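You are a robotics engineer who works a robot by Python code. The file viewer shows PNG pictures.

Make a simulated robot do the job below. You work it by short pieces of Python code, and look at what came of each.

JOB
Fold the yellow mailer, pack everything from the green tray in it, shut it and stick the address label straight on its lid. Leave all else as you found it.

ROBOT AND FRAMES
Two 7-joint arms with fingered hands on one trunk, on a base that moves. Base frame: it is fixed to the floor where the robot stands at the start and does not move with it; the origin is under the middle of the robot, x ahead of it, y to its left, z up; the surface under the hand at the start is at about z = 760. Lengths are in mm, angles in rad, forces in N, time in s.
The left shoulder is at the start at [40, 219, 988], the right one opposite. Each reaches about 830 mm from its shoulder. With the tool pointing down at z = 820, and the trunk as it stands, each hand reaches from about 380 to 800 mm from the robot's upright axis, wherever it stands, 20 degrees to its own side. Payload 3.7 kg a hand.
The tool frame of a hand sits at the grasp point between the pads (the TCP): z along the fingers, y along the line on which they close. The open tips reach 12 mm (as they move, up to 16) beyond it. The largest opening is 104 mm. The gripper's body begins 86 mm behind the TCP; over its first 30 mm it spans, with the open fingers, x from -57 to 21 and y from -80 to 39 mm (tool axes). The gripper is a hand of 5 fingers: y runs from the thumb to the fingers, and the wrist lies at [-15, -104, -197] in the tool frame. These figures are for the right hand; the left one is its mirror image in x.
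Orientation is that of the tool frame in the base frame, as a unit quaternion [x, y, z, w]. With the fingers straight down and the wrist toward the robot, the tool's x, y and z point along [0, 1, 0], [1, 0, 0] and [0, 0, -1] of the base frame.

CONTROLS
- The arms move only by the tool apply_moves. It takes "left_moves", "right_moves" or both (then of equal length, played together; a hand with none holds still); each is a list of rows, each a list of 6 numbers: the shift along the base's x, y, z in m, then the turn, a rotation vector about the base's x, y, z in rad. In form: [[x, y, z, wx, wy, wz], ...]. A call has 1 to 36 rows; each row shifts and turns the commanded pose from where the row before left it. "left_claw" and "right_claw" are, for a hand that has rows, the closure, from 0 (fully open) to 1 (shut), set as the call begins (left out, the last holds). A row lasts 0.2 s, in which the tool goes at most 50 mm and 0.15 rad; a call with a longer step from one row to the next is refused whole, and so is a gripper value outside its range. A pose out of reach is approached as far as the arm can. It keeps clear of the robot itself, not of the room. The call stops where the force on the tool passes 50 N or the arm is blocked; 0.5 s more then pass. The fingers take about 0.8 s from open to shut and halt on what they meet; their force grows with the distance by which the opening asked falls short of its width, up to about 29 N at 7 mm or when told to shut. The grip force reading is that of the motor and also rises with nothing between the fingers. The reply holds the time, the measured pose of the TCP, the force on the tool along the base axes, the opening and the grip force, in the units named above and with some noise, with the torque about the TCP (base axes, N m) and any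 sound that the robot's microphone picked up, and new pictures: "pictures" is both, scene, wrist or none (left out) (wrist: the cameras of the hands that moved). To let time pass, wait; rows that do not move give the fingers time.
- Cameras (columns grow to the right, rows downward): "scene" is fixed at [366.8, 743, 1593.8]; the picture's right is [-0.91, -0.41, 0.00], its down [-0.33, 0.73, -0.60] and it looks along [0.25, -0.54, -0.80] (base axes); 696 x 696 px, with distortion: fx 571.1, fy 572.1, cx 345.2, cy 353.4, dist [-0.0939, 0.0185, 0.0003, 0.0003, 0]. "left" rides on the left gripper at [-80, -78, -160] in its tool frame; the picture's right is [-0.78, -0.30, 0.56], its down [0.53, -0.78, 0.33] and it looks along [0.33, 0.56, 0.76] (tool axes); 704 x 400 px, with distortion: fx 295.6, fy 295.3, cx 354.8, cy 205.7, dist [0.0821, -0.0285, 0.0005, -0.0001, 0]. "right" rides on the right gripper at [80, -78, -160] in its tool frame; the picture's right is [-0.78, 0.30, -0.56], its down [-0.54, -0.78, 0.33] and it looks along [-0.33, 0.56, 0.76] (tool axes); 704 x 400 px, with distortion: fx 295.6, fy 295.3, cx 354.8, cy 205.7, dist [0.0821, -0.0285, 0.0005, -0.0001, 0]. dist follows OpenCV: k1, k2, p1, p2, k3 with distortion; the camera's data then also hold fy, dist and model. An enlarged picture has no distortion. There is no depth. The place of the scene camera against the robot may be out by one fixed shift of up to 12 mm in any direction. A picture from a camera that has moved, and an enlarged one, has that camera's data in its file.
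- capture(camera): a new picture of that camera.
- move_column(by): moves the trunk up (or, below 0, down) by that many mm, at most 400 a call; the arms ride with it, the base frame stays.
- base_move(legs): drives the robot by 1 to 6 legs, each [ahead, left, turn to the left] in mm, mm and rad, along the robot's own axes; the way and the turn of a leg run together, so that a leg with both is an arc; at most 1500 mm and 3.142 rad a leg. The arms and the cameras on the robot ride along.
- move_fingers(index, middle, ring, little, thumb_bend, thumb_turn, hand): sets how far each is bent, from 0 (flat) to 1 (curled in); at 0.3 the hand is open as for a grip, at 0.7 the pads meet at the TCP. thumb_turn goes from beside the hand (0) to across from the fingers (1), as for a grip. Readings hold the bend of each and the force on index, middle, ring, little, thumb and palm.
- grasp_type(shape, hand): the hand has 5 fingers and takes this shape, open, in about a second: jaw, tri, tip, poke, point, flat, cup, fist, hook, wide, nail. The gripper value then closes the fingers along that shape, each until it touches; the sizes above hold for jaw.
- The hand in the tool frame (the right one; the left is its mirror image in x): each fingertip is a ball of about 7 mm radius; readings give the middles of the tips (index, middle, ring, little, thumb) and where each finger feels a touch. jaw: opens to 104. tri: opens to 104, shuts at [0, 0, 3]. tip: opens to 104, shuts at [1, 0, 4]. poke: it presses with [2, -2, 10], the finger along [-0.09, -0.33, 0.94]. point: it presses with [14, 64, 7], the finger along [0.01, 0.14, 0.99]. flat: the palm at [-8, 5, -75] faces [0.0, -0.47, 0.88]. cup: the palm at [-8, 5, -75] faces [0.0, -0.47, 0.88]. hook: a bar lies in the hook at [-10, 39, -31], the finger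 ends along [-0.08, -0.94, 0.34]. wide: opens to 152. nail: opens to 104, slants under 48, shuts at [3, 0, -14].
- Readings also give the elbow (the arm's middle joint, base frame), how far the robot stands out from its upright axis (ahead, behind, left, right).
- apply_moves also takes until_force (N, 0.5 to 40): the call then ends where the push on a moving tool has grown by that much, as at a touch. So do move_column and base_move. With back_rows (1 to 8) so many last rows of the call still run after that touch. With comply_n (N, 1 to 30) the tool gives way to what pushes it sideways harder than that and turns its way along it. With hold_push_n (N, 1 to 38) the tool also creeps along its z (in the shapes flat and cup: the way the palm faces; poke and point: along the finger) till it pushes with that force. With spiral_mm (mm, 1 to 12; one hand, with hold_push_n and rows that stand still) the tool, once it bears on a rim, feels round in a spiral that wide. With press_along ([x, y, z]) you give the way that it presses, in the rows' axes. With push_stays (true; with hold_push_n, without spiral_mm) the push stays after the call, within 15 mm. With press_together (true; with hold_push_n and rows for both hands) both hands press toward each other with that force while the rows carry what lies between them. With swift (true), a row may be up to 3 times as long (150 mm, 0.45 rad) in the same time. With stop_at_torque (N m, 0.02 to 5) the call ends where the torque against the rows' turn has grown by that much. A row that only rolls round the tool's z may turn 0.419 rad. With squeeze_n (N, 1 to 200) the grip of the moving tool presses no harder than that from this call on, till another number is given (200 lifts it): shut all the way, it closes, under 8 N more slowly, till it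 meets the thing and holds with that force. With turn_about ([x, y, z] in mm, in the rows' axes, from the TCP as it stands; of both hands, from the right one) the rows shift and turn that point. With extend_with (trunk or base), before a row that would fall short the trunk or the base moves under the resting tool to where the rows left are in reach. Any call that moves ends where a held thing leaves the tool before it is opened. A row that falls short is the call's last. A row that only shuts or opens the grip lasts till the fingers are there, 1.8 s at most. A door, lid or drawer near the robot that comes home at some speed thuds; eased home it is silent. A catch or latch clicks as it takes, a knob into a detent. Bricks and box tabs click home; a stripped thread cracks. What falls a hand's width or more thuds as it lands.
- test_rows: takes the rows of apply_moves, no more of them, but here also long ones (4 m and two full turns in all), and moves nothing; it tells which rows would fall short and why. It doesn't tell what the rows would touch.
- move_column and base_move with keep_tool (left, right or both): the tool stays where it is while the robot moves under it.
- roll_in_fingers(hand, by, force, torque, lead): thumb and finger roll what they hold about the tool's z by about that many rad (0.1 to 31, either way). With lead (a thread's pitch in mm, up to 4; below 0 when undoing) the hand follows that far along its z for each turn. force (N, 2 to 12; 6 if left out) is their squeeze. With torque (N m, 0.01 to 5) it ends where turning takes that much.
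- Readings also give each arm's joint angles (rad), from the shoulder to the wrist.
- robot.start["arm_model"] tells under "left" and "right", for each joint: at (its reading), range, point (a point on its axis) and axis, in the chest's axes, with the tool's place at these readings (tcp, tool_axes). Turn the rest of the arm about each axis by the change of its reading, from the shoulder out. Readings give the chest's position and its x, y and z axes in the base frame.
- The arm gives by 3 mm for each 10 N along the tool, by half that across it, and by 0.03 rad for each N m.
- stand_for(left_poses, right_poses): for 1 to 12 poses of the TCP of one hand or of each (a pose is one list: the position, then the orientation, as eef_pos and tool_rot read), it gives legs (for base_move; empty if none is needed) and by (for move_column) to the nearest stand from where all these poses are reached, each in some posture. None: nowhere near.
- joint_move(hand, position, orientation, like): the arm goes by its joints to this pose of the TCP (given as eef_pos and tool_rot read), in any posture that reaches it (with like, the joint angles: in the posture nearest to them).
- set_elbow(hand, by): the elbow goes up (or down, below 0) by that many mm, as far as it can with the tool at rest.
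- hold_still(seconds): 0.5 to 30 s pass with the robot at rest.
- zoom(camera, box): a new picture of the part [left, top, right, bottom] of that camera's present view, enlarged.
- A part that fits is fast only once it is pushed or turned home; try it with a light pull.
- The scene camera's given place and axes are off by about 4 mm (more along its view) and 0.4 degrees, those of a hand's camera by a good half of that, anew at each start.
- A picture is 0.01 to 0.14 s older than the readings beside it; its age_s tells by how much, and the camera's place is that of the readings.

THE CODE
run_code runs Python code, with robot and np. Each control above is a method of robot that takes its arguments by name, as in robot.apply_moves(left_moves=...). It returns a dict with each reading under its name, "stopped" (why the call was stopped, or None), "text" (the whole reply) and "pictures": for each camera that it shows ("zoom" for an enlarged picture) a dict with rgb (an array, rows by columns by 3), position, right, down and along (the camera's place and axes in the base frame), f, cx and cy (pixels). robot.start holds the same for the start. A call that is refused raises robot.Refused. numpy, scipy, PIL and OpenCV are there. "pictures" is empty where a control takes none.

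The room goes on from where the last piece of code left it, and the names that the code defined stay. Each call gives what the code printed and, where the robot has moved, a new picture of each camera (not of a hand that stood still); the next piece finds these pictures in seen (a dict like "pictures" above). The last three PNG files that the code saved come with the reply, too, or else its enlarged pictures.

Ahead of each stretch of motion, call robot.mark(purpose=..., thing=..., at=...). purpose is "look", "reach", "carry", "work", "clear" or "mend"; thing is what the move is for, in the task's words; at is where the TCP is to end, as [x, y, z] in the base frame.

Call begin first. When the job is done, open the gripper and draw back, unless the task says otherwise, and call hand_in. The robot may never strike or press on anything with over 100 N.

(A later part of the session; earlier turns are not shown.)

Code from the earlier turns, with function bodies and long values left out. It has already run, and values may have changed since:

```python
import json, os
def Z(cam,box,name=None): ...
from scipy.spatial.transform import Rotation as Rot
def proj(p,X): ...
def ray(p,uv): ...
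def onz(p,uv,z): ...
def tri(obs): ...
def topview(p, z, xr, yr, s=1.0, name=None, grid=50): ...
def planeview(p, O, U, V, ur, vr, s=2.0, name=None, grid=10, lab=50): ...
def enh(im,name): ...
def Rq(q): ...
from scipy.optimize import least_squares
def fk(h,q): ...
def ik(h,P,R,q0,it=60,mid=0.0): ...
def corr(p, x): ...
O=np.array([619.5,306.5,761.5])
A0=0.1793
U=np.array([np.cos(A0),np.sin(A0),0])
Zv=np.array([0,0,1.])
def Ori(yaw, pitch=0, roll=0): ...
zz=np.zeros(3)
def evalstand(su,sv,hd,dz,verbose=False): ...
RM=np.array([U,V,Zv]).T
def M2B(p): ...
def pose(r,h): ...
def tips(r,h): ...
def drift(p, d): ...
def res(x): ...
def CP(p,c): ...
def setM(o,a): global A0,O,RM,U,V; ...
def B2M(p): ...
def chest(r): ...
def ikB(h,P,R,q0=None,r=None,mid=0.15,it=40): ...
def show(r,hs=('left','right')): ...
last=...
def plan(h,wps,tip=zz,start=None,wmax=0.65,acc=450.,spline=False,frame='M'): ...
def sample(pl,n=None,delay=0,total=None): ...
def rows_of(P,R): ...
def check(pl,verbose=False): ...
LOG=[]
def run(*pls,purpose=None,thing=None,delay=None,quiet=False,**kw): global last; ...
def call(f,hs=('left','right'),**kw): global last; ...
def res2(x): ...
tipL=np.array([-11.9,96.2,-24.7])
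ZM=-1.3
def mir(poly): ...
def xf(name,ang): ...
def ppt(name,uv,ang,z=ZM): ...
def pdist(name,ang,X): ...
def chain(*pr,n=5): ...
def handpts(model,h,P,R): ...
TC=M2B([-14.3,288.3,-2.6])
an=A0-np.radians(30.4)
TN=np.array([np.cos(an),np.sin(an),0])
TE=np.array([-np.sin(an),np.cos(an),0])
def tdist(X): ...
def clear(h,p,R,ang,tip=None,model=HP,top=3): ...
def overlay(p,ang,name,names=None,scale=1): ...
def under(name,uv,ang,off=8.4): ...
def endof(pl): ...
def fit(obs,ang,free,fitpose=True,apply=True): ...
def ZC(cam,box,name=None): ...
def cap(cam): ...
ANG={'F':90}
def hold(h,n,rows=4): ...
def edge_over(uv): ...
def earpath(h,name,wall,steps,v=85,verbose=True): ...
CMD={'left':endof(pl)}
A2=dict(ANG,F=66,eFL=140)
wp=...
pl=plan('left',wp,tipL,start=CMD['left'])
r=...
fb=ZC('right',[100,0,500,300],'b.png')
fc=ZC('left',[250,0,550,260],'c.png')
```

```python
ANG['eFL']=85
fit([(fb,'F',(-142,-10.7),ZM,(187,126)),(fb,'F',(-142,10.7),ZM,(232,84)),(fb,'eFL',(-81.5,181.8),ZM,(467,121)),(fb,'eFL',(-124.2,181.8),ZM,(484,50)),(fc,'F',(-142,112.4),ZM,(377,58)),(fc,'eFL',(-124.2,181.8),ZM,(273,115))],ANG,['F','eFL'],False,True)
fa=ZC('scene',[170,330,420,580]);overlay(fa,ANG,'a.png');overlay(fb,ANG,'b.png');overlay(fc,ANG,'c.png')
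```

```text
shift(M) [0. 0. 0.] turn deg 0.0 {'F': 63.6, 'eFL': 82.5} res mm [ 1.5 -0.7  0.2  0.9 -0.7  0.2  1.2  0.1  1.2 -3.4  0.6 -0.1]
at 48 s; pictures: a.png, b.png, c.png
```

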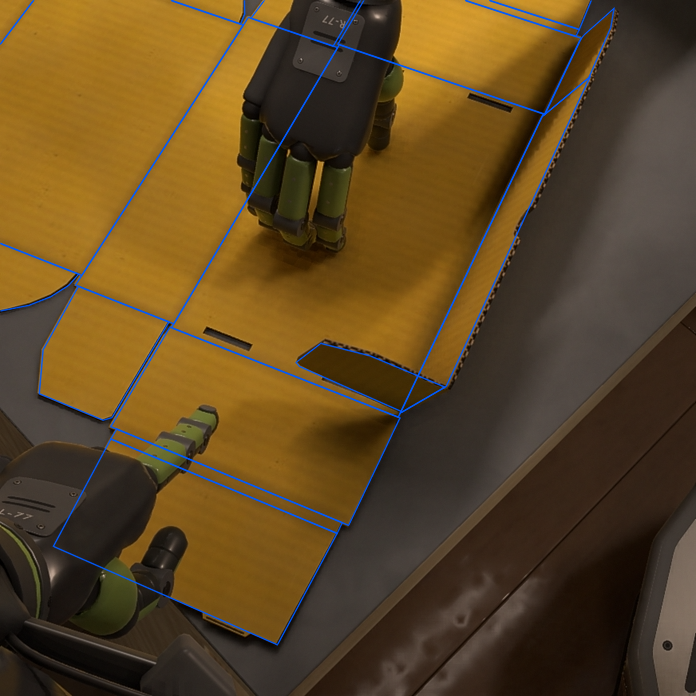

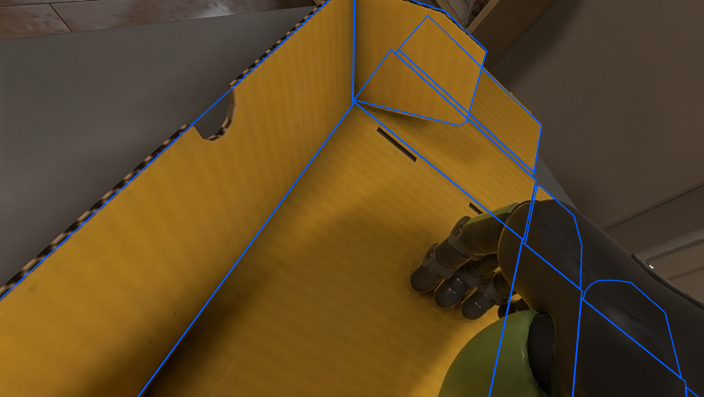

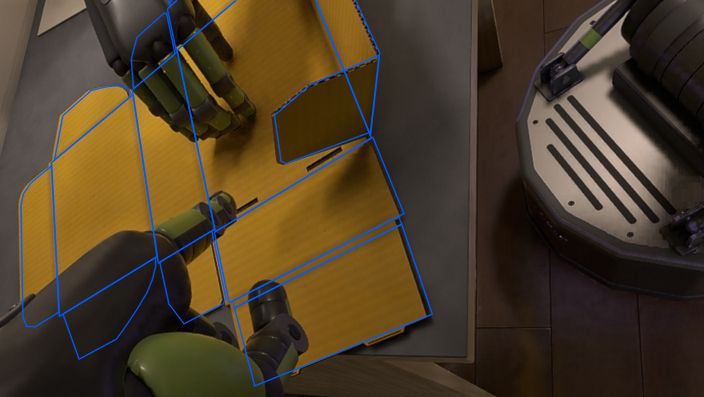

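```python
Rh=Ori(90)
pl=plan('right',[((10,-12,36),Rh,100),((-25,-24,40),Rh,130),((-42,-30,27),Rh,90)])
r=run(pl,purpose='reach',thing='yellow mailer (hold down)',right_claw=0.25)
if not r['stopped']: hold('right',11,4)
# target pose of the blank
dl=np.radians(20.)-an
def tn(u,v): return u*np.cos(dl)-v*np.sin(dl),u*np.sin(dl)+v*np.cos(dl)
On=-tn(-74.3,115.1)[0]+20;Oe=22-tn(142.3,112.4)[1]
Ot=TC+On*TN+Oe*TE;Ot[2]=O[2];print(Ot,Ot-O,np.degrees(dl))
fa=ZC('scene',[170,330,420,580]);overlay(fa,ANG,'a.png')
```

```text
t 49.5 stopped None
right tcpM [-41.8 -33.   13.1] F(M) [-0.1 -0.3  0.3] w 77.8 ff [0.0, 0.1, 0.1, 0.0, 0.0, 0.0] q [1.213, 0.595, -1.141, 1.817, 1.539, -1.257, -0.34] idxM [-47.5  13.4   7.9]
>> right joints allow a turn about the tool's z of: [3.491, -2.793]
t 50.6 stopped None
right tcpM [-42.  -31.1  11.8] F(M) [-0.1 -1.  10.4] w 77.5 ff [0.0, 10.7, 0.0, 0.1, 0.1, 0.0] q [1.197, 0.6, -1.136, 1.82, 1.538, -1.234, -0.356] idxM [-48.   15.4   7.6]
>> right joints allow a turn about the tool's z of: [3.491, -2.793]
[644.4 396.7 762.6] [-2.6 87.2  0. ] 39.692001296403596
at 51 s; pictures: scene, right, a.png
```

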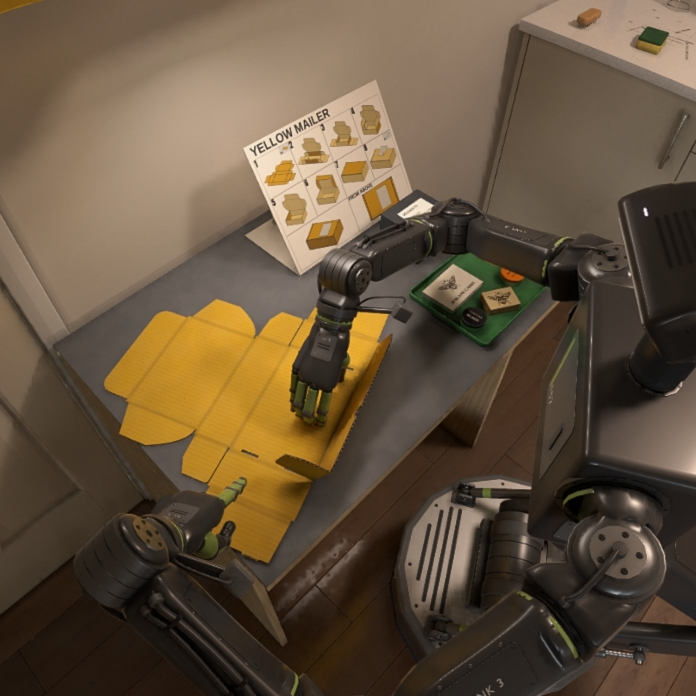

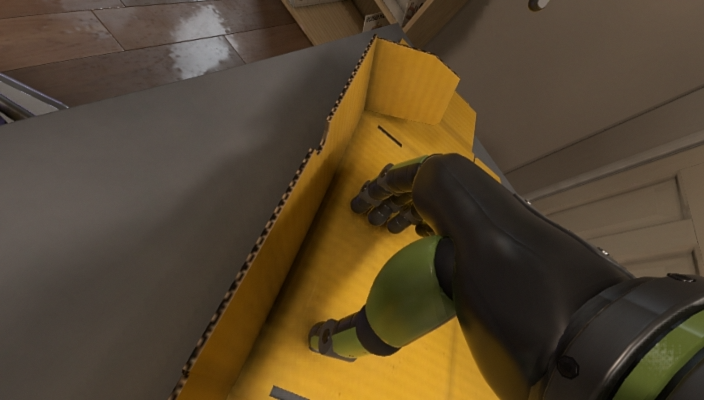

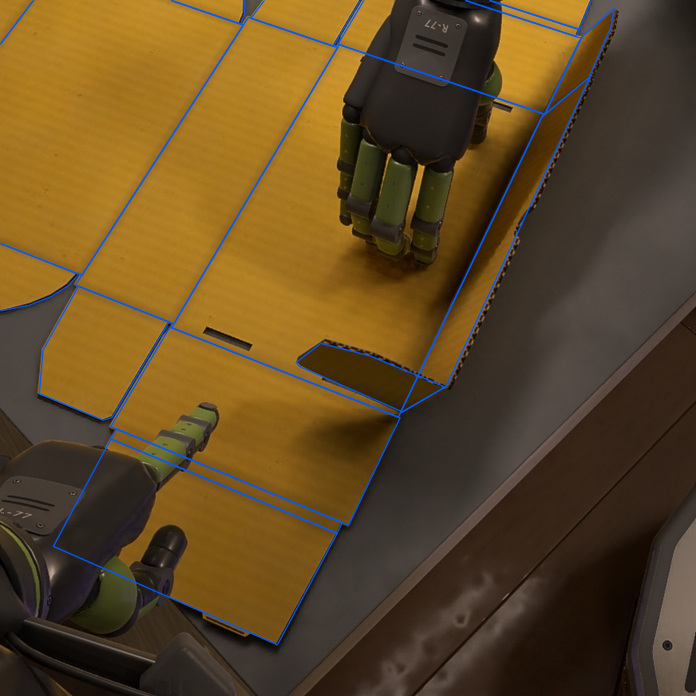

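```python
print(B2M(tips(last,'right')),last['right_fingertips'])
P,R=pose(last,'right');print(Rot.from_matrix(RM.T@R@Ori(90).T).as_rotvec(degrees=True))
dA=np.radians(20.)-A0
def slide_plan(h,Ot,dA,pre=None,v=70):
    P,R=pose(last,h);wp=[]
    if pre is not None: R=pre@R;wp.append((P,R,30))
    for s in (0.33,0.66,1):
        Rz=Rot.from_euler('z',dA*s).as_matrix();wp.append((O+(Ot-O)*s+Rz@(P-O),Rz@R,v))
    return plan(h,wp,frame='B',wmax=0.35)
pre=Rot.from_rotvec(U*np.radians(1.6)).as_matrix()
print(B2M(P+(pre@R@np.array(last['right_fingertips']).T).T))
pl=slide_plan('right',Ot,dA,pre);check(pl)
```

```text
[[-48.   15.4   7.6]
 [-30.4  14.4   9. ]
 [-15.   16.2  12.8]
 [  0.7  16.7  25.7]
 [-42.4 -77.9   8.7]] [[5.9, 46.5, 4.3], [-11.7, 45.5, 2.9], [-27.1, 47.2, -0.9], [-42.8, 47.8, -13.9], [0.4, -46.8, 3.0]]
[0.1 0.1 0.1]
[[-48.   15.5   8.9]
 [-30.4  14.5  10.3]
 [-15.   16.1  14.1]
 [  0.7  16.3  27.1]
 [-42.4 -77.8   7.4]]
right rows 7 margin 0.7 err 0.0 elbow z 896
every row is in reach
right fingertips at the last pose, as now bent (base frame): [[594.0, 393.0, 764.0], [610.0, 398.0, 765.0], [625.0, 405.0, 768.0], [640.0, 411.0, 782.0], [632.0, 307.0, 764.0]]
at 51 s; pictures: scene
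```

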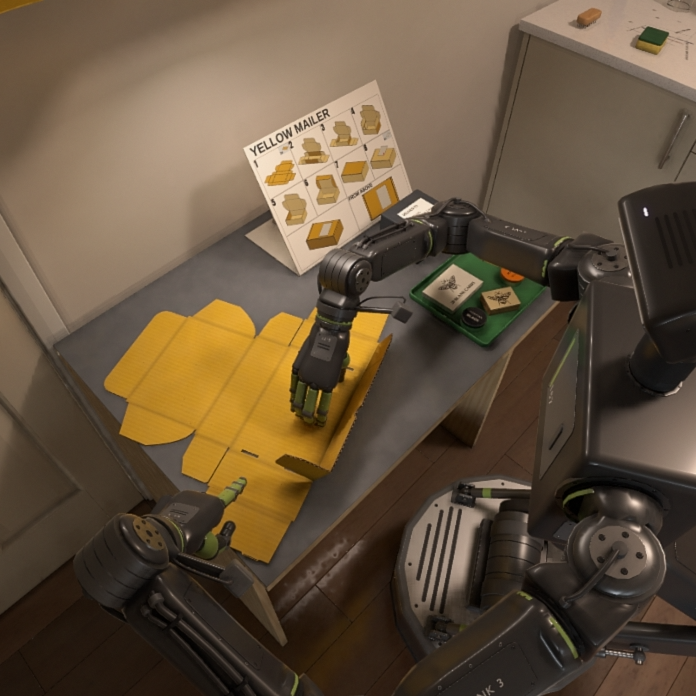

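```python
pl=slide_plan('right',Ot,dA,Rot.from_rotvec(U*np.radians(1.3)).as_matrix(),v=60)
r=run(pl,purpose='work',thing='yellow mailer (slide to the table edge)',hold_push_n=11,push_stays=True)
setM(Ot,A0+dA);show(last)
fa=ZC('scene',[70,300,410,640],'a.png');overlay(fa,ANG,'b.png');fb=cap('right');overlay(fb,ANG,'c.png',scale=1.5)
```

```text
t 52.5 stopped None
right tcpM [-28.3  43.9  14. ] F(M) [-1.8 -3.  13.1] w 68.9 ff [6.7, 0.0, 0.1, 0.0, 5.8, 0.1] q [1.255, 0.304, -1.157, 1.47, 1.658, -1.349, -0.707] idxM [-46.1  78.    9.7]
>> right joints allow a turn about the tool's z of: [3.665, -2.094]
t 52.5 stopped None
left tcpM [ 46.6 208.8 112.2] F(M) [-0.5  0.4  0.7] w 51.1 ff [0.1, 0.1, 0.0, 0.1, 0.1, 0.0] q [1.372, 0.888, -0.909, 1.381, 1.789, -1.775, -0.955] idxM [ 21.  112.7 122.3]
right tcpM [-41.  -32.4  14. ] F(M) [-2.7 -2.3 13.1] w 68.9 ff [6.7, 0.0, 0.1, 0.0, 5.8, 0.1] q [1.255, 0.304, -1.157, 1.47, 1.658, -1.349, -0.707] idxM [-47.6   5.5   9.7]
>> right joints allow a turn about the tool's z of: [3.665, -2.094]
at 53 s; pictures: scene, right, a.png, b.png, c.png
```

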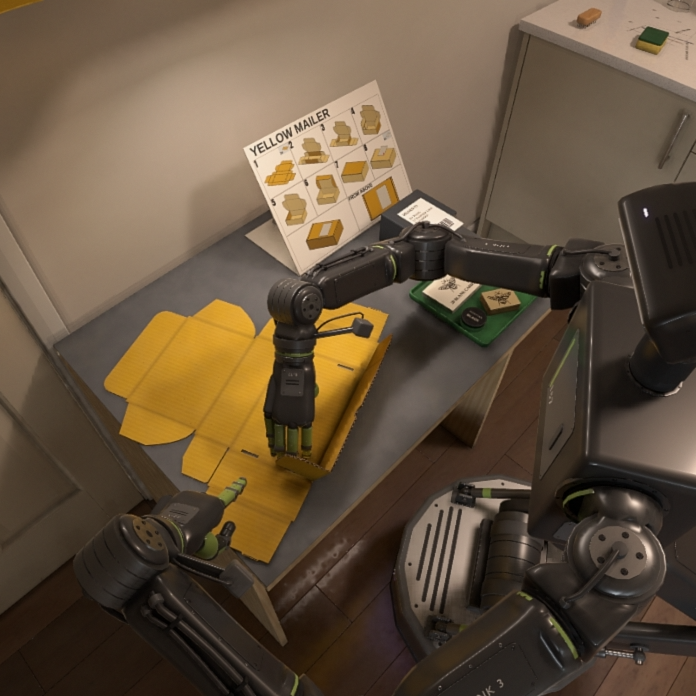

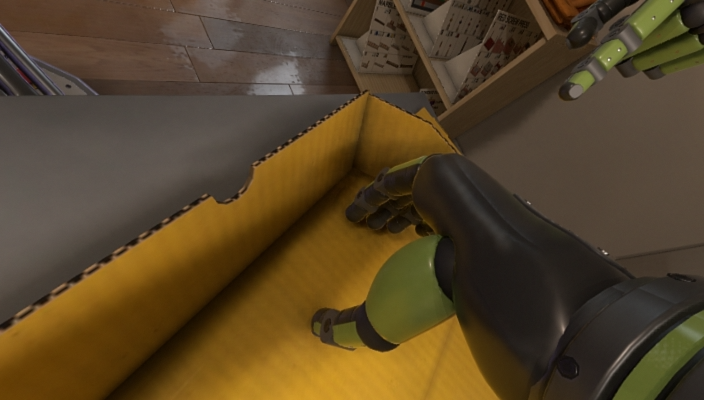

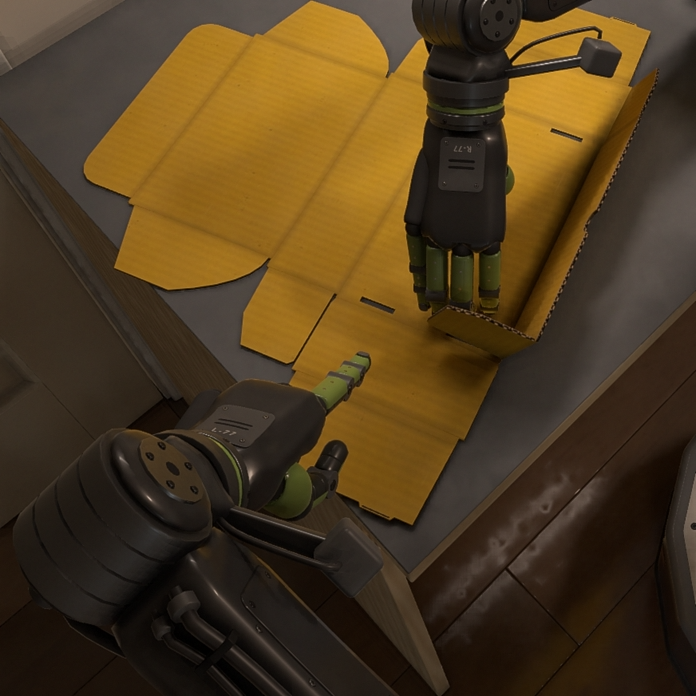

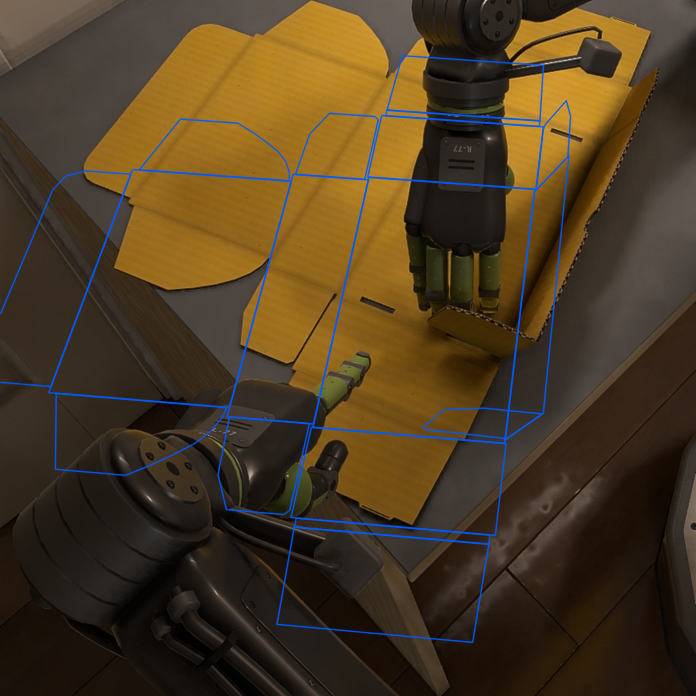

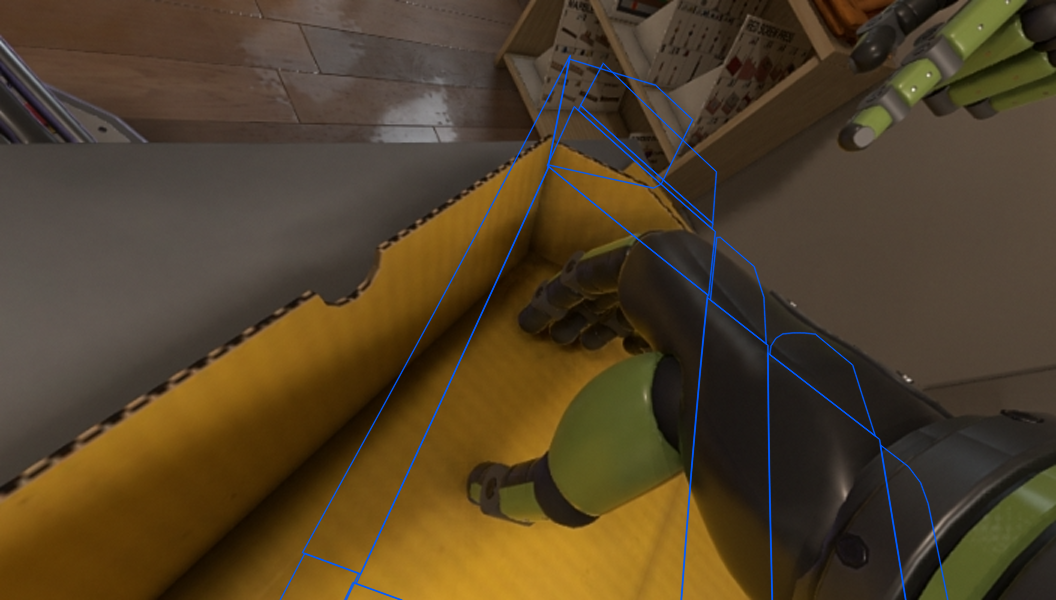

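```python
setM([647.0,309.5,762.6],np.radians(2.325))
fit([(fa,'base',(39.1,108.75),0,(377,304)),(fa,'base',(-39.1,-108.75),0,(566,134)),(fa,'dL',(260,163.4),0,(115,266)),(fa,'dR',(260,-163.4),0,(311,1)),(fa,'iL',(-68.5,255.9),0,(414,524)),(fa,'iR',(-68.5,-255.9),0,(651,32))],ANG,[])
Oold,Aold=O.copy(),A0
At=np.radians(23.);dl=At-an
On=-tn(-74.3,115.1)[0]+16;Oe=25-tn(142.3,112.4)[1]
Ot=TC+On*TN+Oe*TE;Ot[2]=O[2];print(Ot,Ot-O,np.degrees(dl))
setM(Ot,At)
print('overhang: wall',edge_over((142,112)),'wing',[edge_over((u,256)) for u in (-68,0,68)],'base',edge_over((74,115)),edge_over((-74,115)))
A2=dict(ANG)
PRE=[((120,235,25),Ori(-72,12)),((118,205,-38),Ori(-73,18)),((124,165,-45),Ori(-75,20)),((135,114,-42),Ori(-77,20))]
for p,R in PRE: clear('left',p,R,A2)
BW=[(3,(136,110),-79,20),(15,(133,103),-83,17),(30,(131,98),-88,12),(45,(130,95),-93,6),(60,(129,94),-97,0),(78,(129,93),-100,-5),(95,(129,92),-100,-9),(112,(128,91),-100,-12),(128,(128,90),-100,-15),(141,(128,90),-100,-17)]
wp=[]
for a,uv,y,p in BW:
    A2['B']=a;A2['lid']=-8 if a<90 or a>130 else 0;print(a,end=' ');t=under('B',uv,A2);clear('left',t,Ori(y,p),A2);wp.append((t,Ori(y,p),65))
pl=plan('left',[(p,R,150) for p,R in PRE]+wp,tipL);check(pl)
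setM(Oold,Aold)
```

```text
shift(M) [ 0.1 -0.5  0. ] turn deg 0.02 {} res mm [ 0.7  0.   0.2  0.6 -0.6  1.   0.2 -1.2 -0.7  0.2  0.1 -1. ]
[642.9 398.5 762.6] [-4.2 89.5  0. ] 42.692001296403596
overhang: wall (-177.1, 24.5) wing [(74.9, -12.0), (24.9, 34.1), (-25.1, 80.2)] base (-125.1, -19.4) (-16.3, -119.8)
[120 235  25]  | index: iL 49 eBL 51 bL 63 | rest: iL 38 bL 98 oL 104
[118 205 -38]  | index: iL 25 eBL 35 bL 51 | rest: iL 26 bL 84 eBL 89
[124 165 -45]  | index: eBL 27 iL 29 oL 44 | rest: iL 21 eBL 52 bL 53
[135 114 -42]  | index: eBL 6 table 14 B 30 | rest: eBL 5 iL 21 oL 33
3 [136.4 110.   -6.5]  | index: eBL -9 B -1 lid 3 | rest: eBL 10 iL 26 dL 38
15 [133.2 103.    5.8]  | index: eBL -8 B -4 lid 3 | rest: eBL 10 dL 27 iL 32
30 [127.6  98.   19.8]  | index: eBL -9 B -6 lid 2 | rest: eBL 6 dL 12 oL 32
45 [119.6  95.   32.1]  | index: eBL -8 B -7 dL -3 | rest: dL -6 eBL 1 oL 37
60 [108.9  94.   41.9]  | index: dL -9 B -6 eBL -4 | rest: dL -10 eBL -0 lid 37
78 [93.9 93.  50.5]  | index: dL -9 B -1 lid -1 | rest: dL -12 eBL 2 lid 34
95 [77.9 92.  53.9]  | index: B 0 lid 3 dL 3 | rest: eBL 5 dL 13 B 37
112 [62.  91.  51.6]  | index: B 0 lid 6 dL 8 | rest: eBL 9 dL 25 B 37
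128 [47.9 90.  46.2]  | index: B 0 lid 8 dL 11 | rest: eBL 14 dL 27 B 37
141 [37.9 90.  39. ]  | index: B 0 lid 8 dL 13 | rest: eBL 17 dL 29 B 39
left rows 26 margin 0.25 err 0.0 elbow z 843
every row is in reach
left fingertips at the last pose, as now bent (base frame): [[640.0, 496.0, 802.0], [641.0, 587.0, 863.0], [656.0, 592.0, 869.0], [668.0, 592.0, 873.0], [620.0, 554.0, 823.0]]
at 53 s; pictures: scene
```

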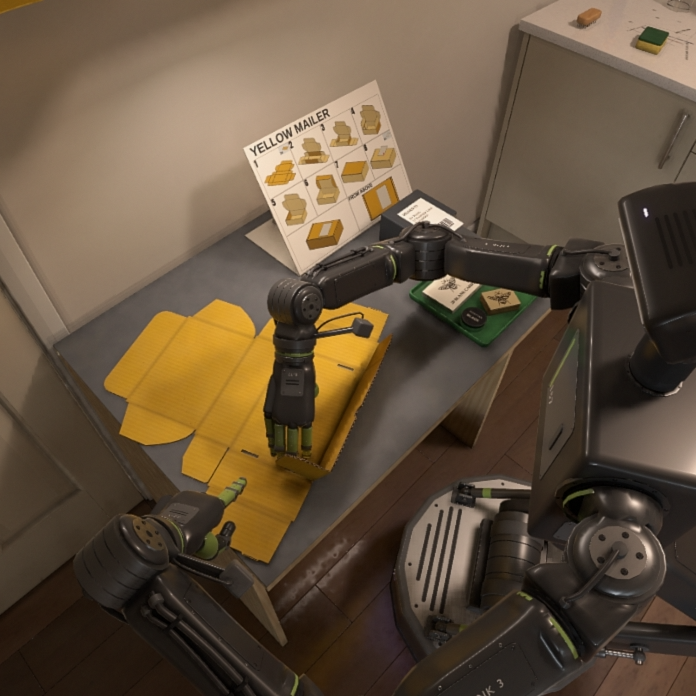

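```python
plR=plan('right',[((-32,38,60),Ori(100,0),130),((-55,15,102),Ori(65,3),170),((-100,-12,102),Ori(15,14),170),((-112,-15,78),Ori(0,22),130),((-91.5,-15,33),Ori(0,23),90)],wmax=0.72)
Rt_=Rot.from_euler('z',At).as_matrix()
plL=plan('left',[(Ot+Rt_@np.array([115,235,70.]),Rt_@Ori(-72,5),150)],tipL,frame='B')
check(plR);check(plL)
r=run(plR,plL,purpose='reach',thing='yellow mailer front wall',right_claw=0.2)
fa=ZC('scene',[170,330,420,580]);overlay(fa,ANG,'a.png');overlay(cap('right'),ANG,'b.png')
```

```text
right rows 18 margin 0.02 err 0.0 elbow z 904
every row is in reach
right fingertips at the last pose, as now bent (base frame): [[592.0, 298.0, 798.0], [596.0, 280.0, 801.0], [599.0, 264.0, 806.0], [595.0, 248.0, 820.0], [521.0, 289.0, 769.0]]
left rows 7 margin 0.25 err 0.0 elbow z 945
every row is in reach
left fingertips at the last pose, as now bent (base frame): [[655.0, 659.0, 832.0], [602.0, 753.0, 856.0], [611.0, 766.0, 861.0], [620.0, 773.0, 866.0], [607.0, 704.0, 829.0]]
t 57.4 stopped None
right tcpM [-93.7 -15.4  28.5] F(M) [-2.9  0.3  7.9] w 82.7 ff [0.0, 0.1, 0.1, 0.1, 7.5, 0.0] q [1.833, 0.103, -1.984, 2.34, 0.757, -1.873, 2.372] idxM [-47.3  -9.   43.6]
left tcpM [-26.5 428.5  37.4] F(M) [ 0.5 -0.2  0. ] w 51.1 ff [0.0, 0.0, 0.0, 0.1, 0.1, 0.0] q [1.031, 1.201, -0.791, 1.285, 1.927, -1.374, -1.014] idxM [ 22.9 347.7  69.3]
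>> left joints allow a turn about the tool's z of: [1.047, -4.189]
>> right joints allow a turn about the tool's z of: [0.698, -4.189]
at 57 s; pictures: scene, right, left, a.png, b.png
```

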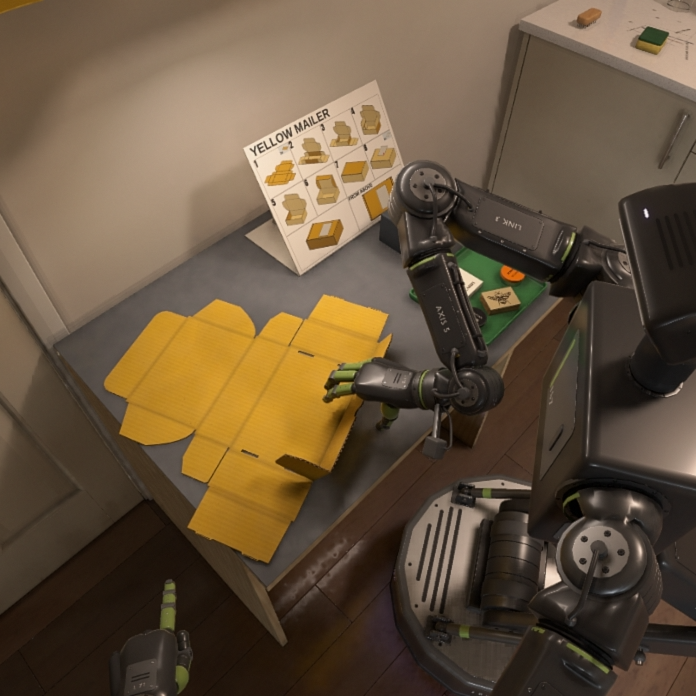

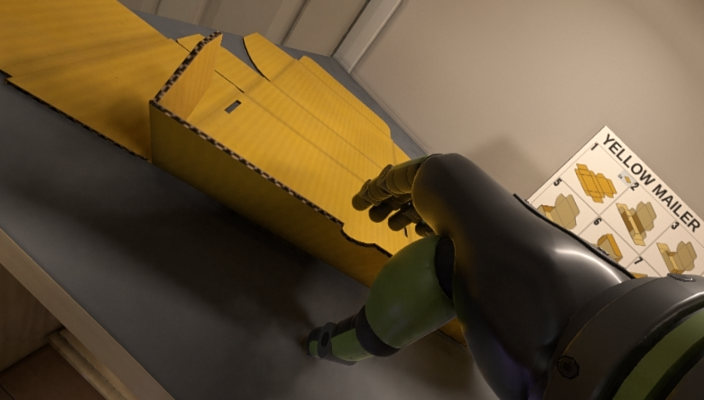

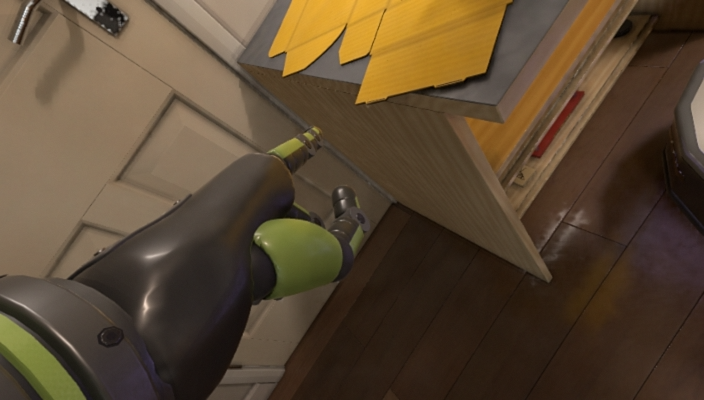

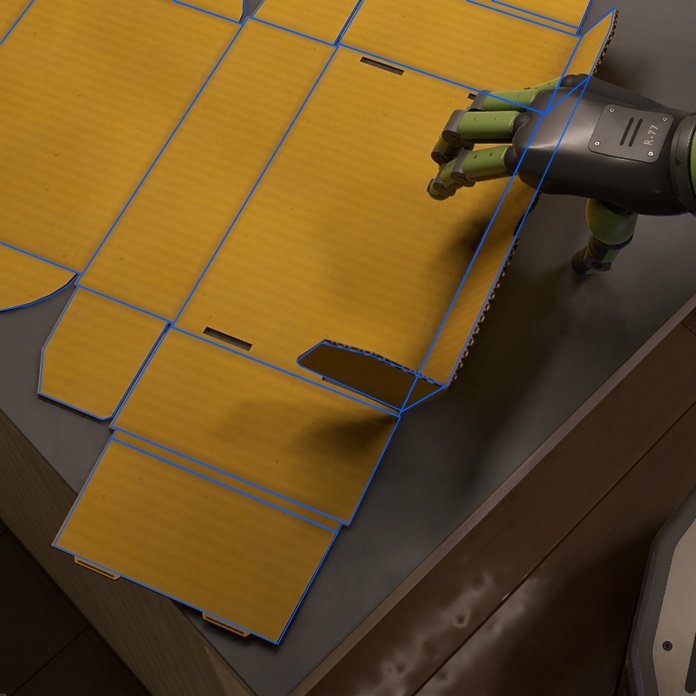

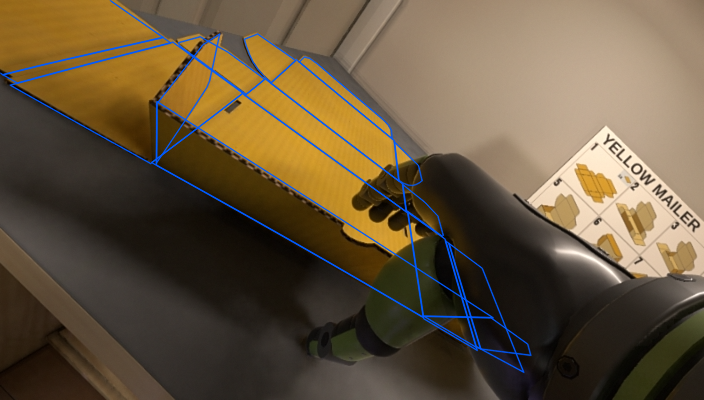

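```python
import re
def cmdpose(h):
    t=robot.test_rows(**{h+'_moves':[[0]*6]})['text'];X=np.array(json.loads(re.search(r'(\[\[.*\]\])',t).group(1)))
    P,R=pose(last,h);F=np.array(last[h+'_fingertips'])
    f=lambda y:np.r_[((P+y[:3]+F@(Rot.from_rotvec(y[3:]).as_matrix()@R).T)-X).ravel()/0.4,y[3:]/0.01]
    y=least_squares(f,np.zeros(6),x_scale=[1,1,1,.01,.01,.01]).x
    return P+y[:3],Rot.from_rotvec(y[3:]).as_matrix()@R
_plan=plan
def plan(h,wps,tip=zz,start=None,**kw): return _plan(h,wps,tip,start=start if start is not None else cmdpose(h),**kw)
for h in ('left','right'): print(B2M(cmdpose(h)[0]),B2M(pose(last,h)[0]))
def pad(pl,n): pl=dict(pl);pl['n']=max(pl['n'],n);return pl
pl=pad(plan('right',[((-91.5,-15,34),Ori(0,23),40)]),3)
r=run(pl,purpose='reach',thing='yellow mailer front wall',right_claw=1.0,squeeze_n=16)
print(r['right_gripper_force'],r['right_fingertips'])
fa=ZC('scene',[90,280,420,590]);overlay(fa,ANG,'a.png');overlay(cap('right'),ANG,'b.png')
```

```text
[-27.7 429.7  37.3] [-26.5 428.5  37.4]
[-93.2 -16.2  25.2] [-93.7 -15.4  28.5]
t 58.5 stopped None
right tcpM [-92.3 -13.6  35.2] F(M) [-0.7  0.  -0.1] w 59.7 ff [0.0, 0.0, 0.1, 0.0, 0.0, 0.0] q [1.838, 0.105, -1.963, 2.334, 0.773, -1.881, 2.363] idxM [-57.6  -7.7  45.4]
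>> right joints allow a turn about the tool's z of: [0.698, -4.189]
0.1 [[6.3, 35.9, 4.1], [-10.7, 34.0, 4.3], [-27.4, 34.9, 0.3], [-42.8, 33.3, -11.8], [0.7, -38.8, 3.0]]
at 60 s; pictures: scene, right, a.png, b.png
```

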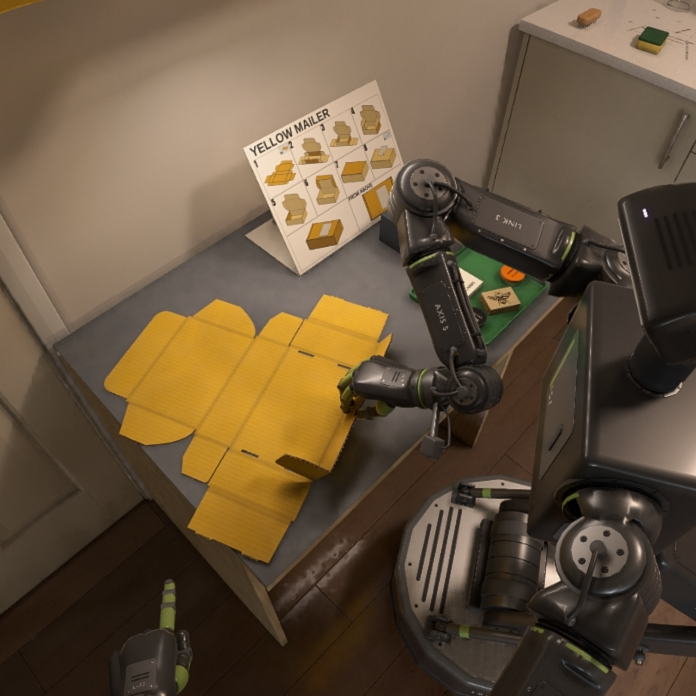

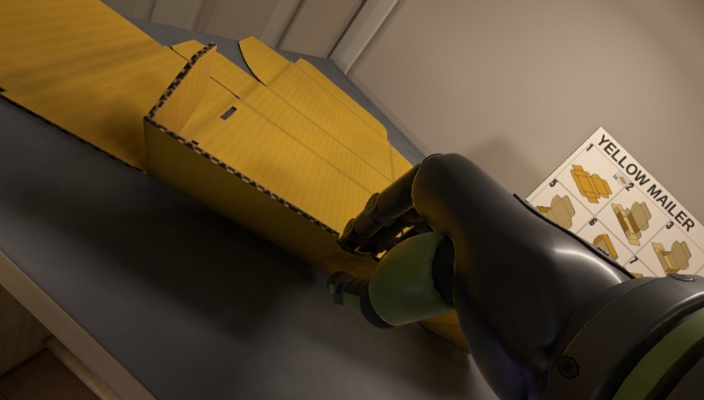

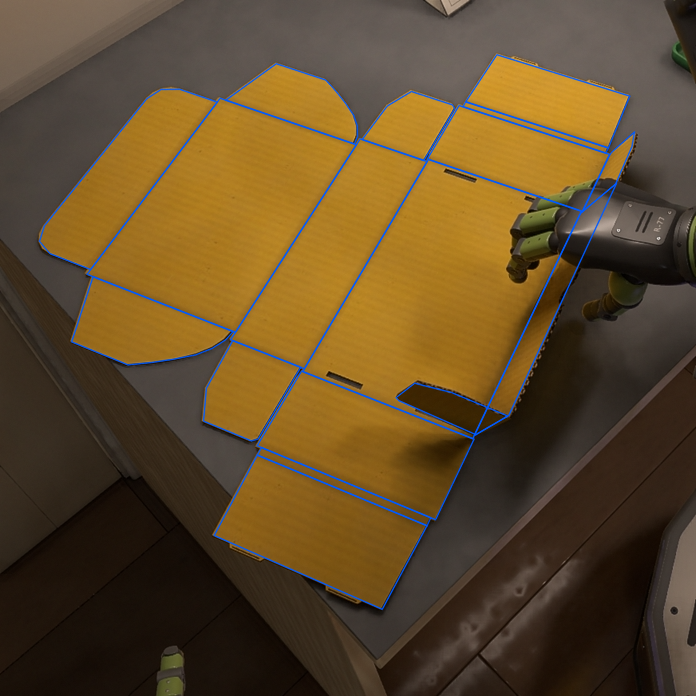

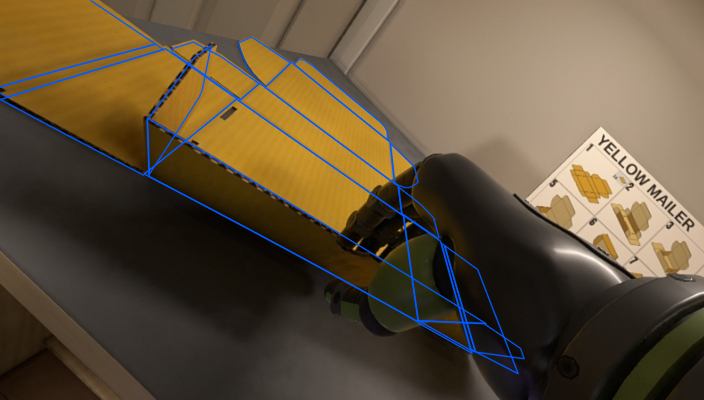

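```python
r=call('apply_moves',hs=['right'],right_moves=[[0]*6]*3,right_claw=1.0)
print(r['right_gripper_force'],r['right_fingertips'])
fa=ZC('scene',[90,280,420,590]);overlay(fa,ANG,'a.png')
```

```text
t 61.2 stopped None
right tcpM [-92.3 -13.8  35.4] F(M) [ 0.8 -1.4  1.2] w 0.1 ff [10.2, 3.7, 1.9, 0.5, 15.9, 0.0] q [1.84, 0.105, -1.963, 2.334, 0.773, -1.881, 2.363] idxM [-89.3  -5.8  32.1]
>> right joints allow a turn about the tool's z of: [0.698, -4.189]
15.9 [[8.1, 1.5, 4.2], [-11.0, 2.6, 4.8], [-26.5, 2.7, 0.0], [-42.4, 2.1, -12.3], [1.3, -9.7, 2.5]]
at 61 s; pictures: scene, right, a.png
```

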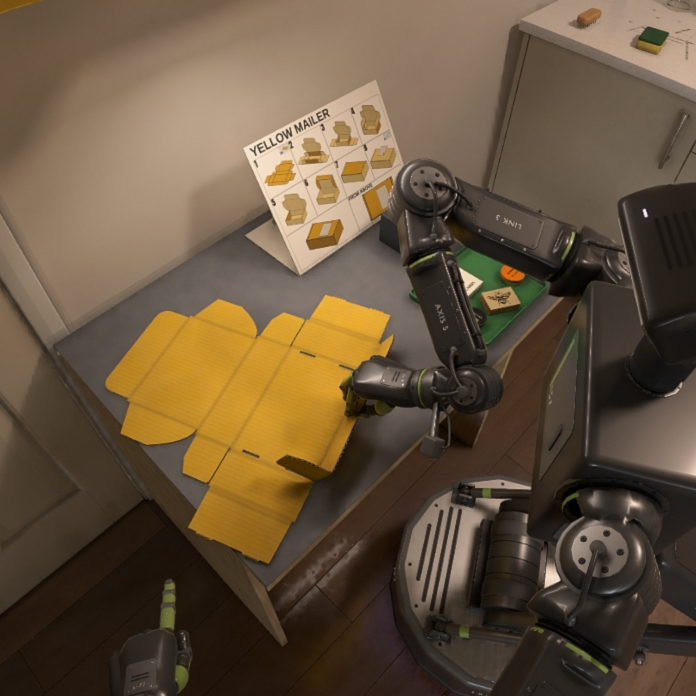

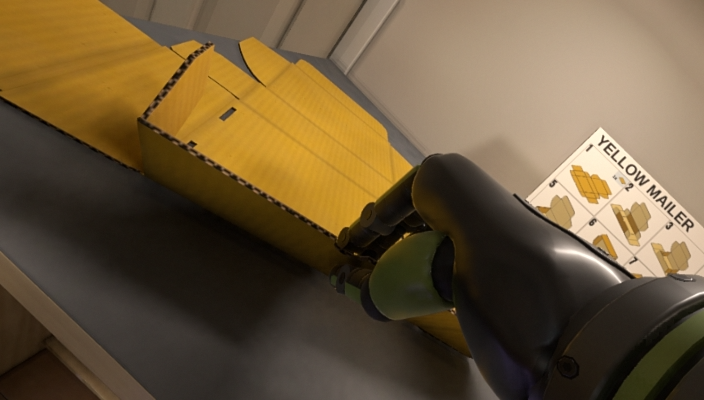

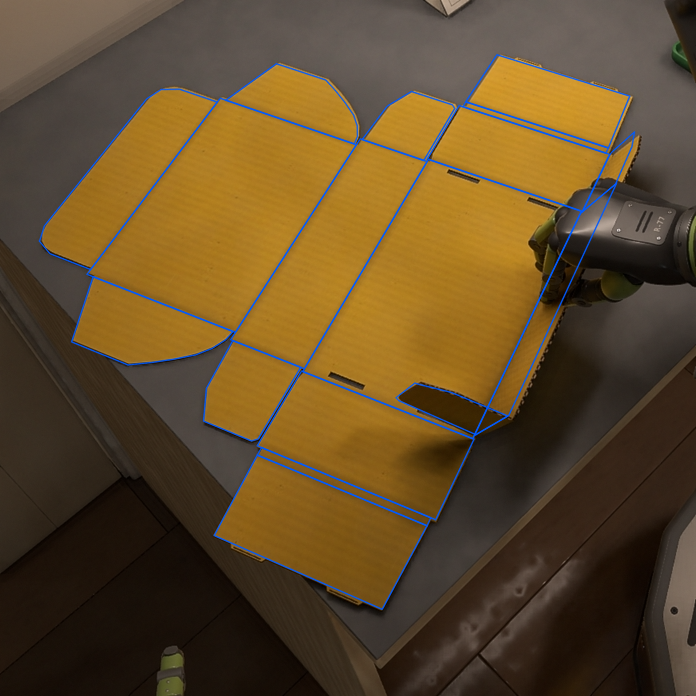

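```python
setM(O-1.8*U,A0)
def slide_plan(h,Ot,dA,v=70,dz=0):
    P,R=cmdpose(h);wp=[]
    for s in (0.33,0.66,1):
        Rz=Rot.from_euler('z',dA*s).as_matrix();wp.append((O+(Ot-O)*s+Rz@(P-O)+Zv*dz*s,Rz@R,v))
    return plan(h,wp,frame='B',wmax=0.3,start=(P,R))
pl=slide_plan('right',Ot,At-A0,v=65);check(pl)
r=run(pl,purpose='carry',thing='yellow mailer (to the table edge)')
setM(Ot,At);show(last,['right'])
fa=ZC('scene',[70,310,410,650],'a.png');overlay(fa,ANG,'b.png');fb=cap('left');overlay(fb,ANG,'c.png',scale=1.5)
```

```text
right rows 7 margin 0.14 err 0.0 elbow z 1038
every row is in reach
right fingertips at the last pose, as now bent (base frame): [[566.0, 359.0, 794.0], [575.0, 341.0, 794.0], [579.0, 326.0, 798.0], [580.0, 310.0, 808.0], [559.0, 348.0, 790.0]]
t 63.0 stopped None
right tcpM [-76.6  43.   34.6] F(M) [ 0.1 -1.3  0.2] w 0.1 ff [14.6, 1.8, 0.0, 0.0, 15.4, 0.0] q [1.887, 0.148, -2.014, 2.276, 0.562, -1.511, 2.121] idxM [-70.8  49.5  32.3]
>> right joints allow a turn about the tool's z of: [1.222, -3.316]
t 63.0 stopped None
right tcpM [-89.3 -16.1  34.6] F(M) [-0.3 -1.3  0.2] w 0.1 ff [14.6, 1.8, 0.0, 0.0, 15.4, 0.0] q [1.887, 0.148, -2.014, 2.276, 0.562, -1.511, 2.121] idxM [-81.6 -12.2  32.3]
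>> right joints allow a turn about the tool's z of: [1.222, -3.316]
at 63 s; pictures: scene, right, a.png, b.png, c.png
```

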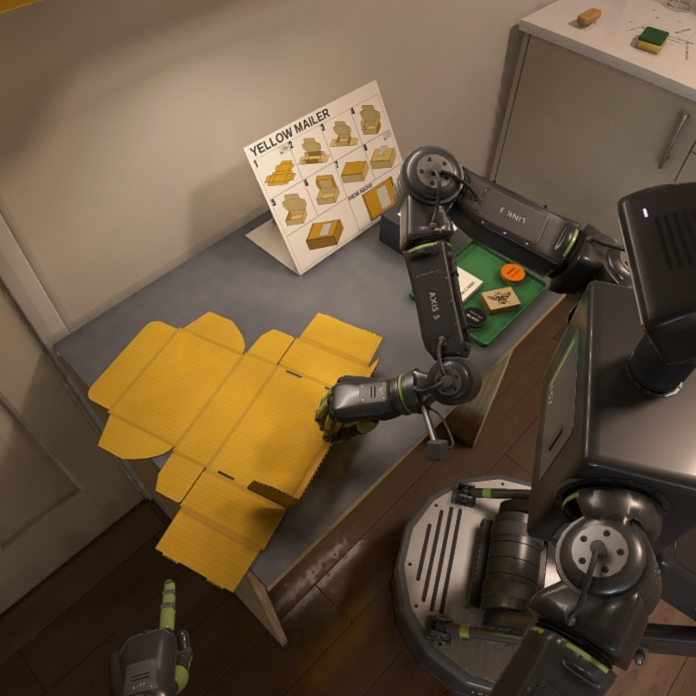

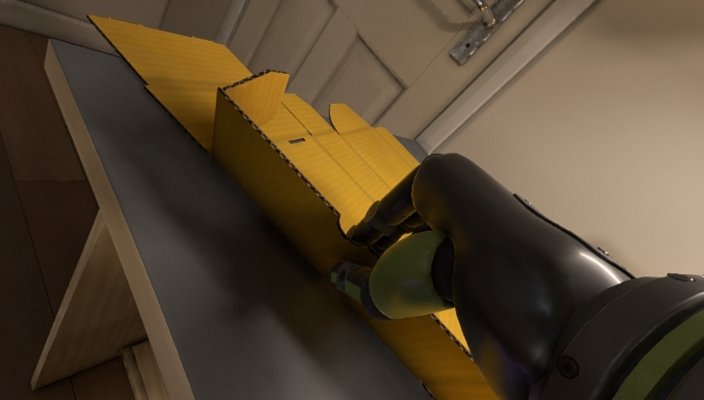

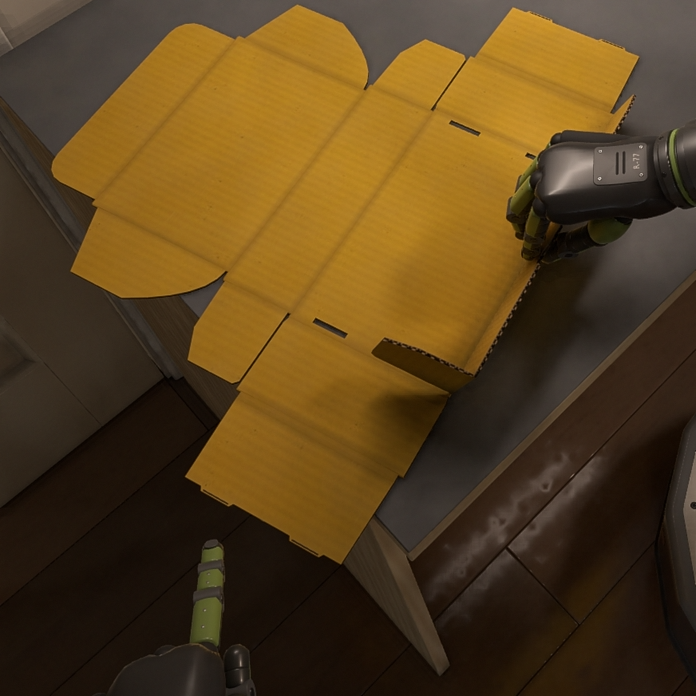

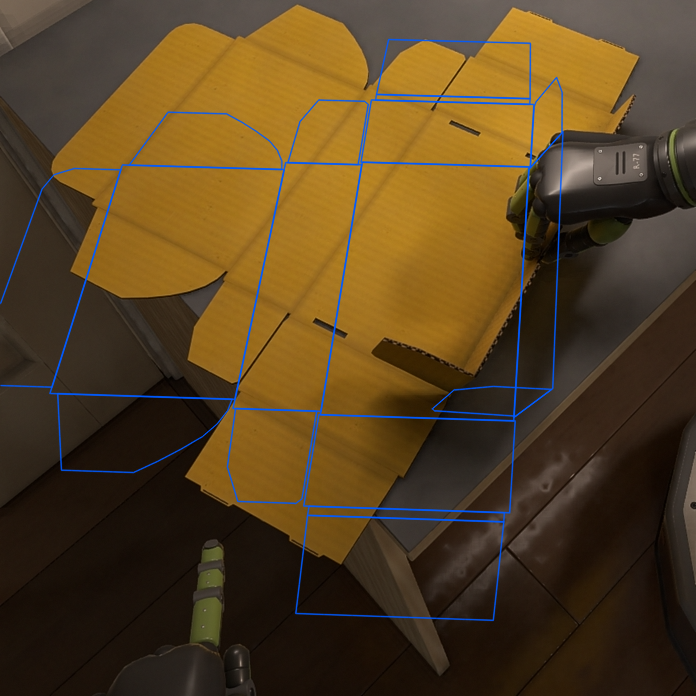

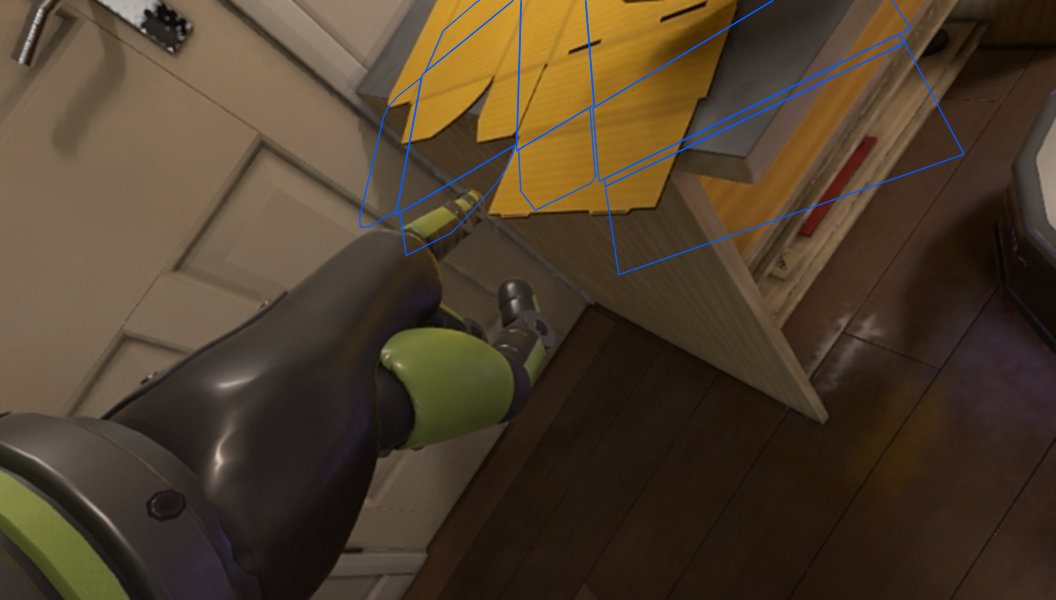

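```python
setM([652,350,762.6],np.radians(-5))
fit([(fa,'base',(39.1,108.75),0,(330.5,328)),(fa,'base',(39.1,-108.75),0,(465,128)),(fa,'dR',(260,-163.4),0,(297,5)),(fa,'iR',(68.5,-255.9),0,(513,8)),(fa,'iR',(-68.5,-255.9),0,(639,57))],ANG,[])
fit([(fa,'iL',(68.5,255.9),0,(186,476)),(fa,'iL',(-68.5,255.9),0,(342,564)),(fb,'iL',(68.5,255.9),0,(326,142)),(fb,'iL',(-68.5,255.9),0,(438,137))],ANG,['oL'],False,False)
fit([(fa,'F',(-142,112.4),ZM,(472,374)),(fa,'eFL',(-124.2,181.8),ZM,(385,339))],ANG,['F','eFL'],False,True)
print(O,np.degrees(A0));show(last);overlay(fa,ANG,'b.png')
Ocur,Acur=O.copy(),A0
piv=tips(last,'right')[[0,4]].mean(0);pm=B2M(piv);print('pivot',pm)
def pose_about(a):
    Rz=Rot.from_euler('z',a).as_matrix();o=piv-Rz@pm;o[2]=762.6;return o,a
wp=[]
for a,y,p in ((Acur,-45,-26),(np.radians(5),-46,-24),(np.radians(14),-48,-20),(np.radians(23),-50,-16)):
    setM(*pose_about(a));R=Rot.from_euler('z',-a).as_matrix()@Ori(y,p)
    if not wp:
        for t in ((100,245,45),(96,238,-10)): clear('left',t,R,ANG);wp.append((M2B(t),RM@R,150))
    t=(82,232,-11);clear('left',t,R,ANG);wp.append((M2B(t),RM@R,80))
print('overhang: wall',edge_over((142,112)),'wing',[edge_over((u,256)) for u in (-68,0,68)],'base',edge_over((74,115)),edge_over((-74,115)))
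setM(Ocur,Acur)
pl=plan('left',wp,tipL,frame='B');check(pl)
```

```text
shift(M) [ 0.7 12.3  0. ] turn deg 3.2 {} res mm [ 0.1  0.  -0.3  0.7  0.1 -0.2 -0.3 -0.4  0.4 -0.2]
shift(M) [0. 0. 0.] turn deg 0.0 {'oL': 0.3} res mm [-0.1  0.3 -0.3  0.  -0.6  0.2  0.8 -0.1]
shift(M) [0. 0. 0.] turn deg 0.0 {'F': 68.9, 'eFL': 84.0} res mm [ 0.7  1.1 -1.3 -0.7]
[653.8 362.2 762.6] -1.8013037853520695
t 63.0 stopped None
left tcpM [-63.3 374.   37.8] F(M) [ 0.2 -0.6  0.3] w 51.1 ff [0.1, 0.1, 0.0, 0.0, 0.0, 0.0] q [1.031, 1.201, -0.791, 1.285, 1.927, -1.372, -1.016] idxM [ -8.3 297.   69.9]
right tcpM [-86.3 -16.1  34.6] F(M) [ 0.2 -1.3  0.2] w 0.1 ff [14.6, 1.8, 0.0, 0.0, 15.4, 0.0] q [1.887, 0.148, -2.014, 2.276, 0.562, -1.511, 2.121] idxM [-80.9  -9.3  32.3]
>> right joints allow a turn about the tool's z of: [1.222, -3.316]
pivot [-87.1 -13.2  30.5]
[100 245  45]  | index: iL 47 bL 69 eBL 70 | rest: iL 70 bL 108 oL 113
[ 96 238 -10]  | index: iL 14 bL 46 eBL 49 | rest: iL 18 bL 76 oL 83
[ 82 232 -11]  | index: iL 0 bL 36 oL 42 | rest: iL 13 bL 70 table 75
[ 82 232 -11]  | index: iL 0 bL 36 oL 42 | rest: iL 16 bL 76 oL 83
[ 82 232 -11]  | index: iL 1 bL 36 oL 42 | rest: iL 21 bL 85 table 90
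[ 82 232 -11]  | index: iL 2 bL 36 oL 42 | rest: iL 26 table 90 bL 91
overhang: wall (-175.8, 23.4) wing [(76.2, -13.2), (26.3, 32.9), (-23.7, 79.1)] base (-123.7, -20.5) (-15.0, -120.9)
left rows 16 margin 0.35 err 0.0 elbow z 933
every row is in reach
left fingertips at the last pose, as now bent (base frame): [[626.0, 644.0, 751.0], [585.0, 727.0, 811.0], [595.0, 738.0, 817.0], [606.0, 744.0, 821.0], [581.0, 688.0, 771.0]]
at 63 s; pictures: scene, b.png
```

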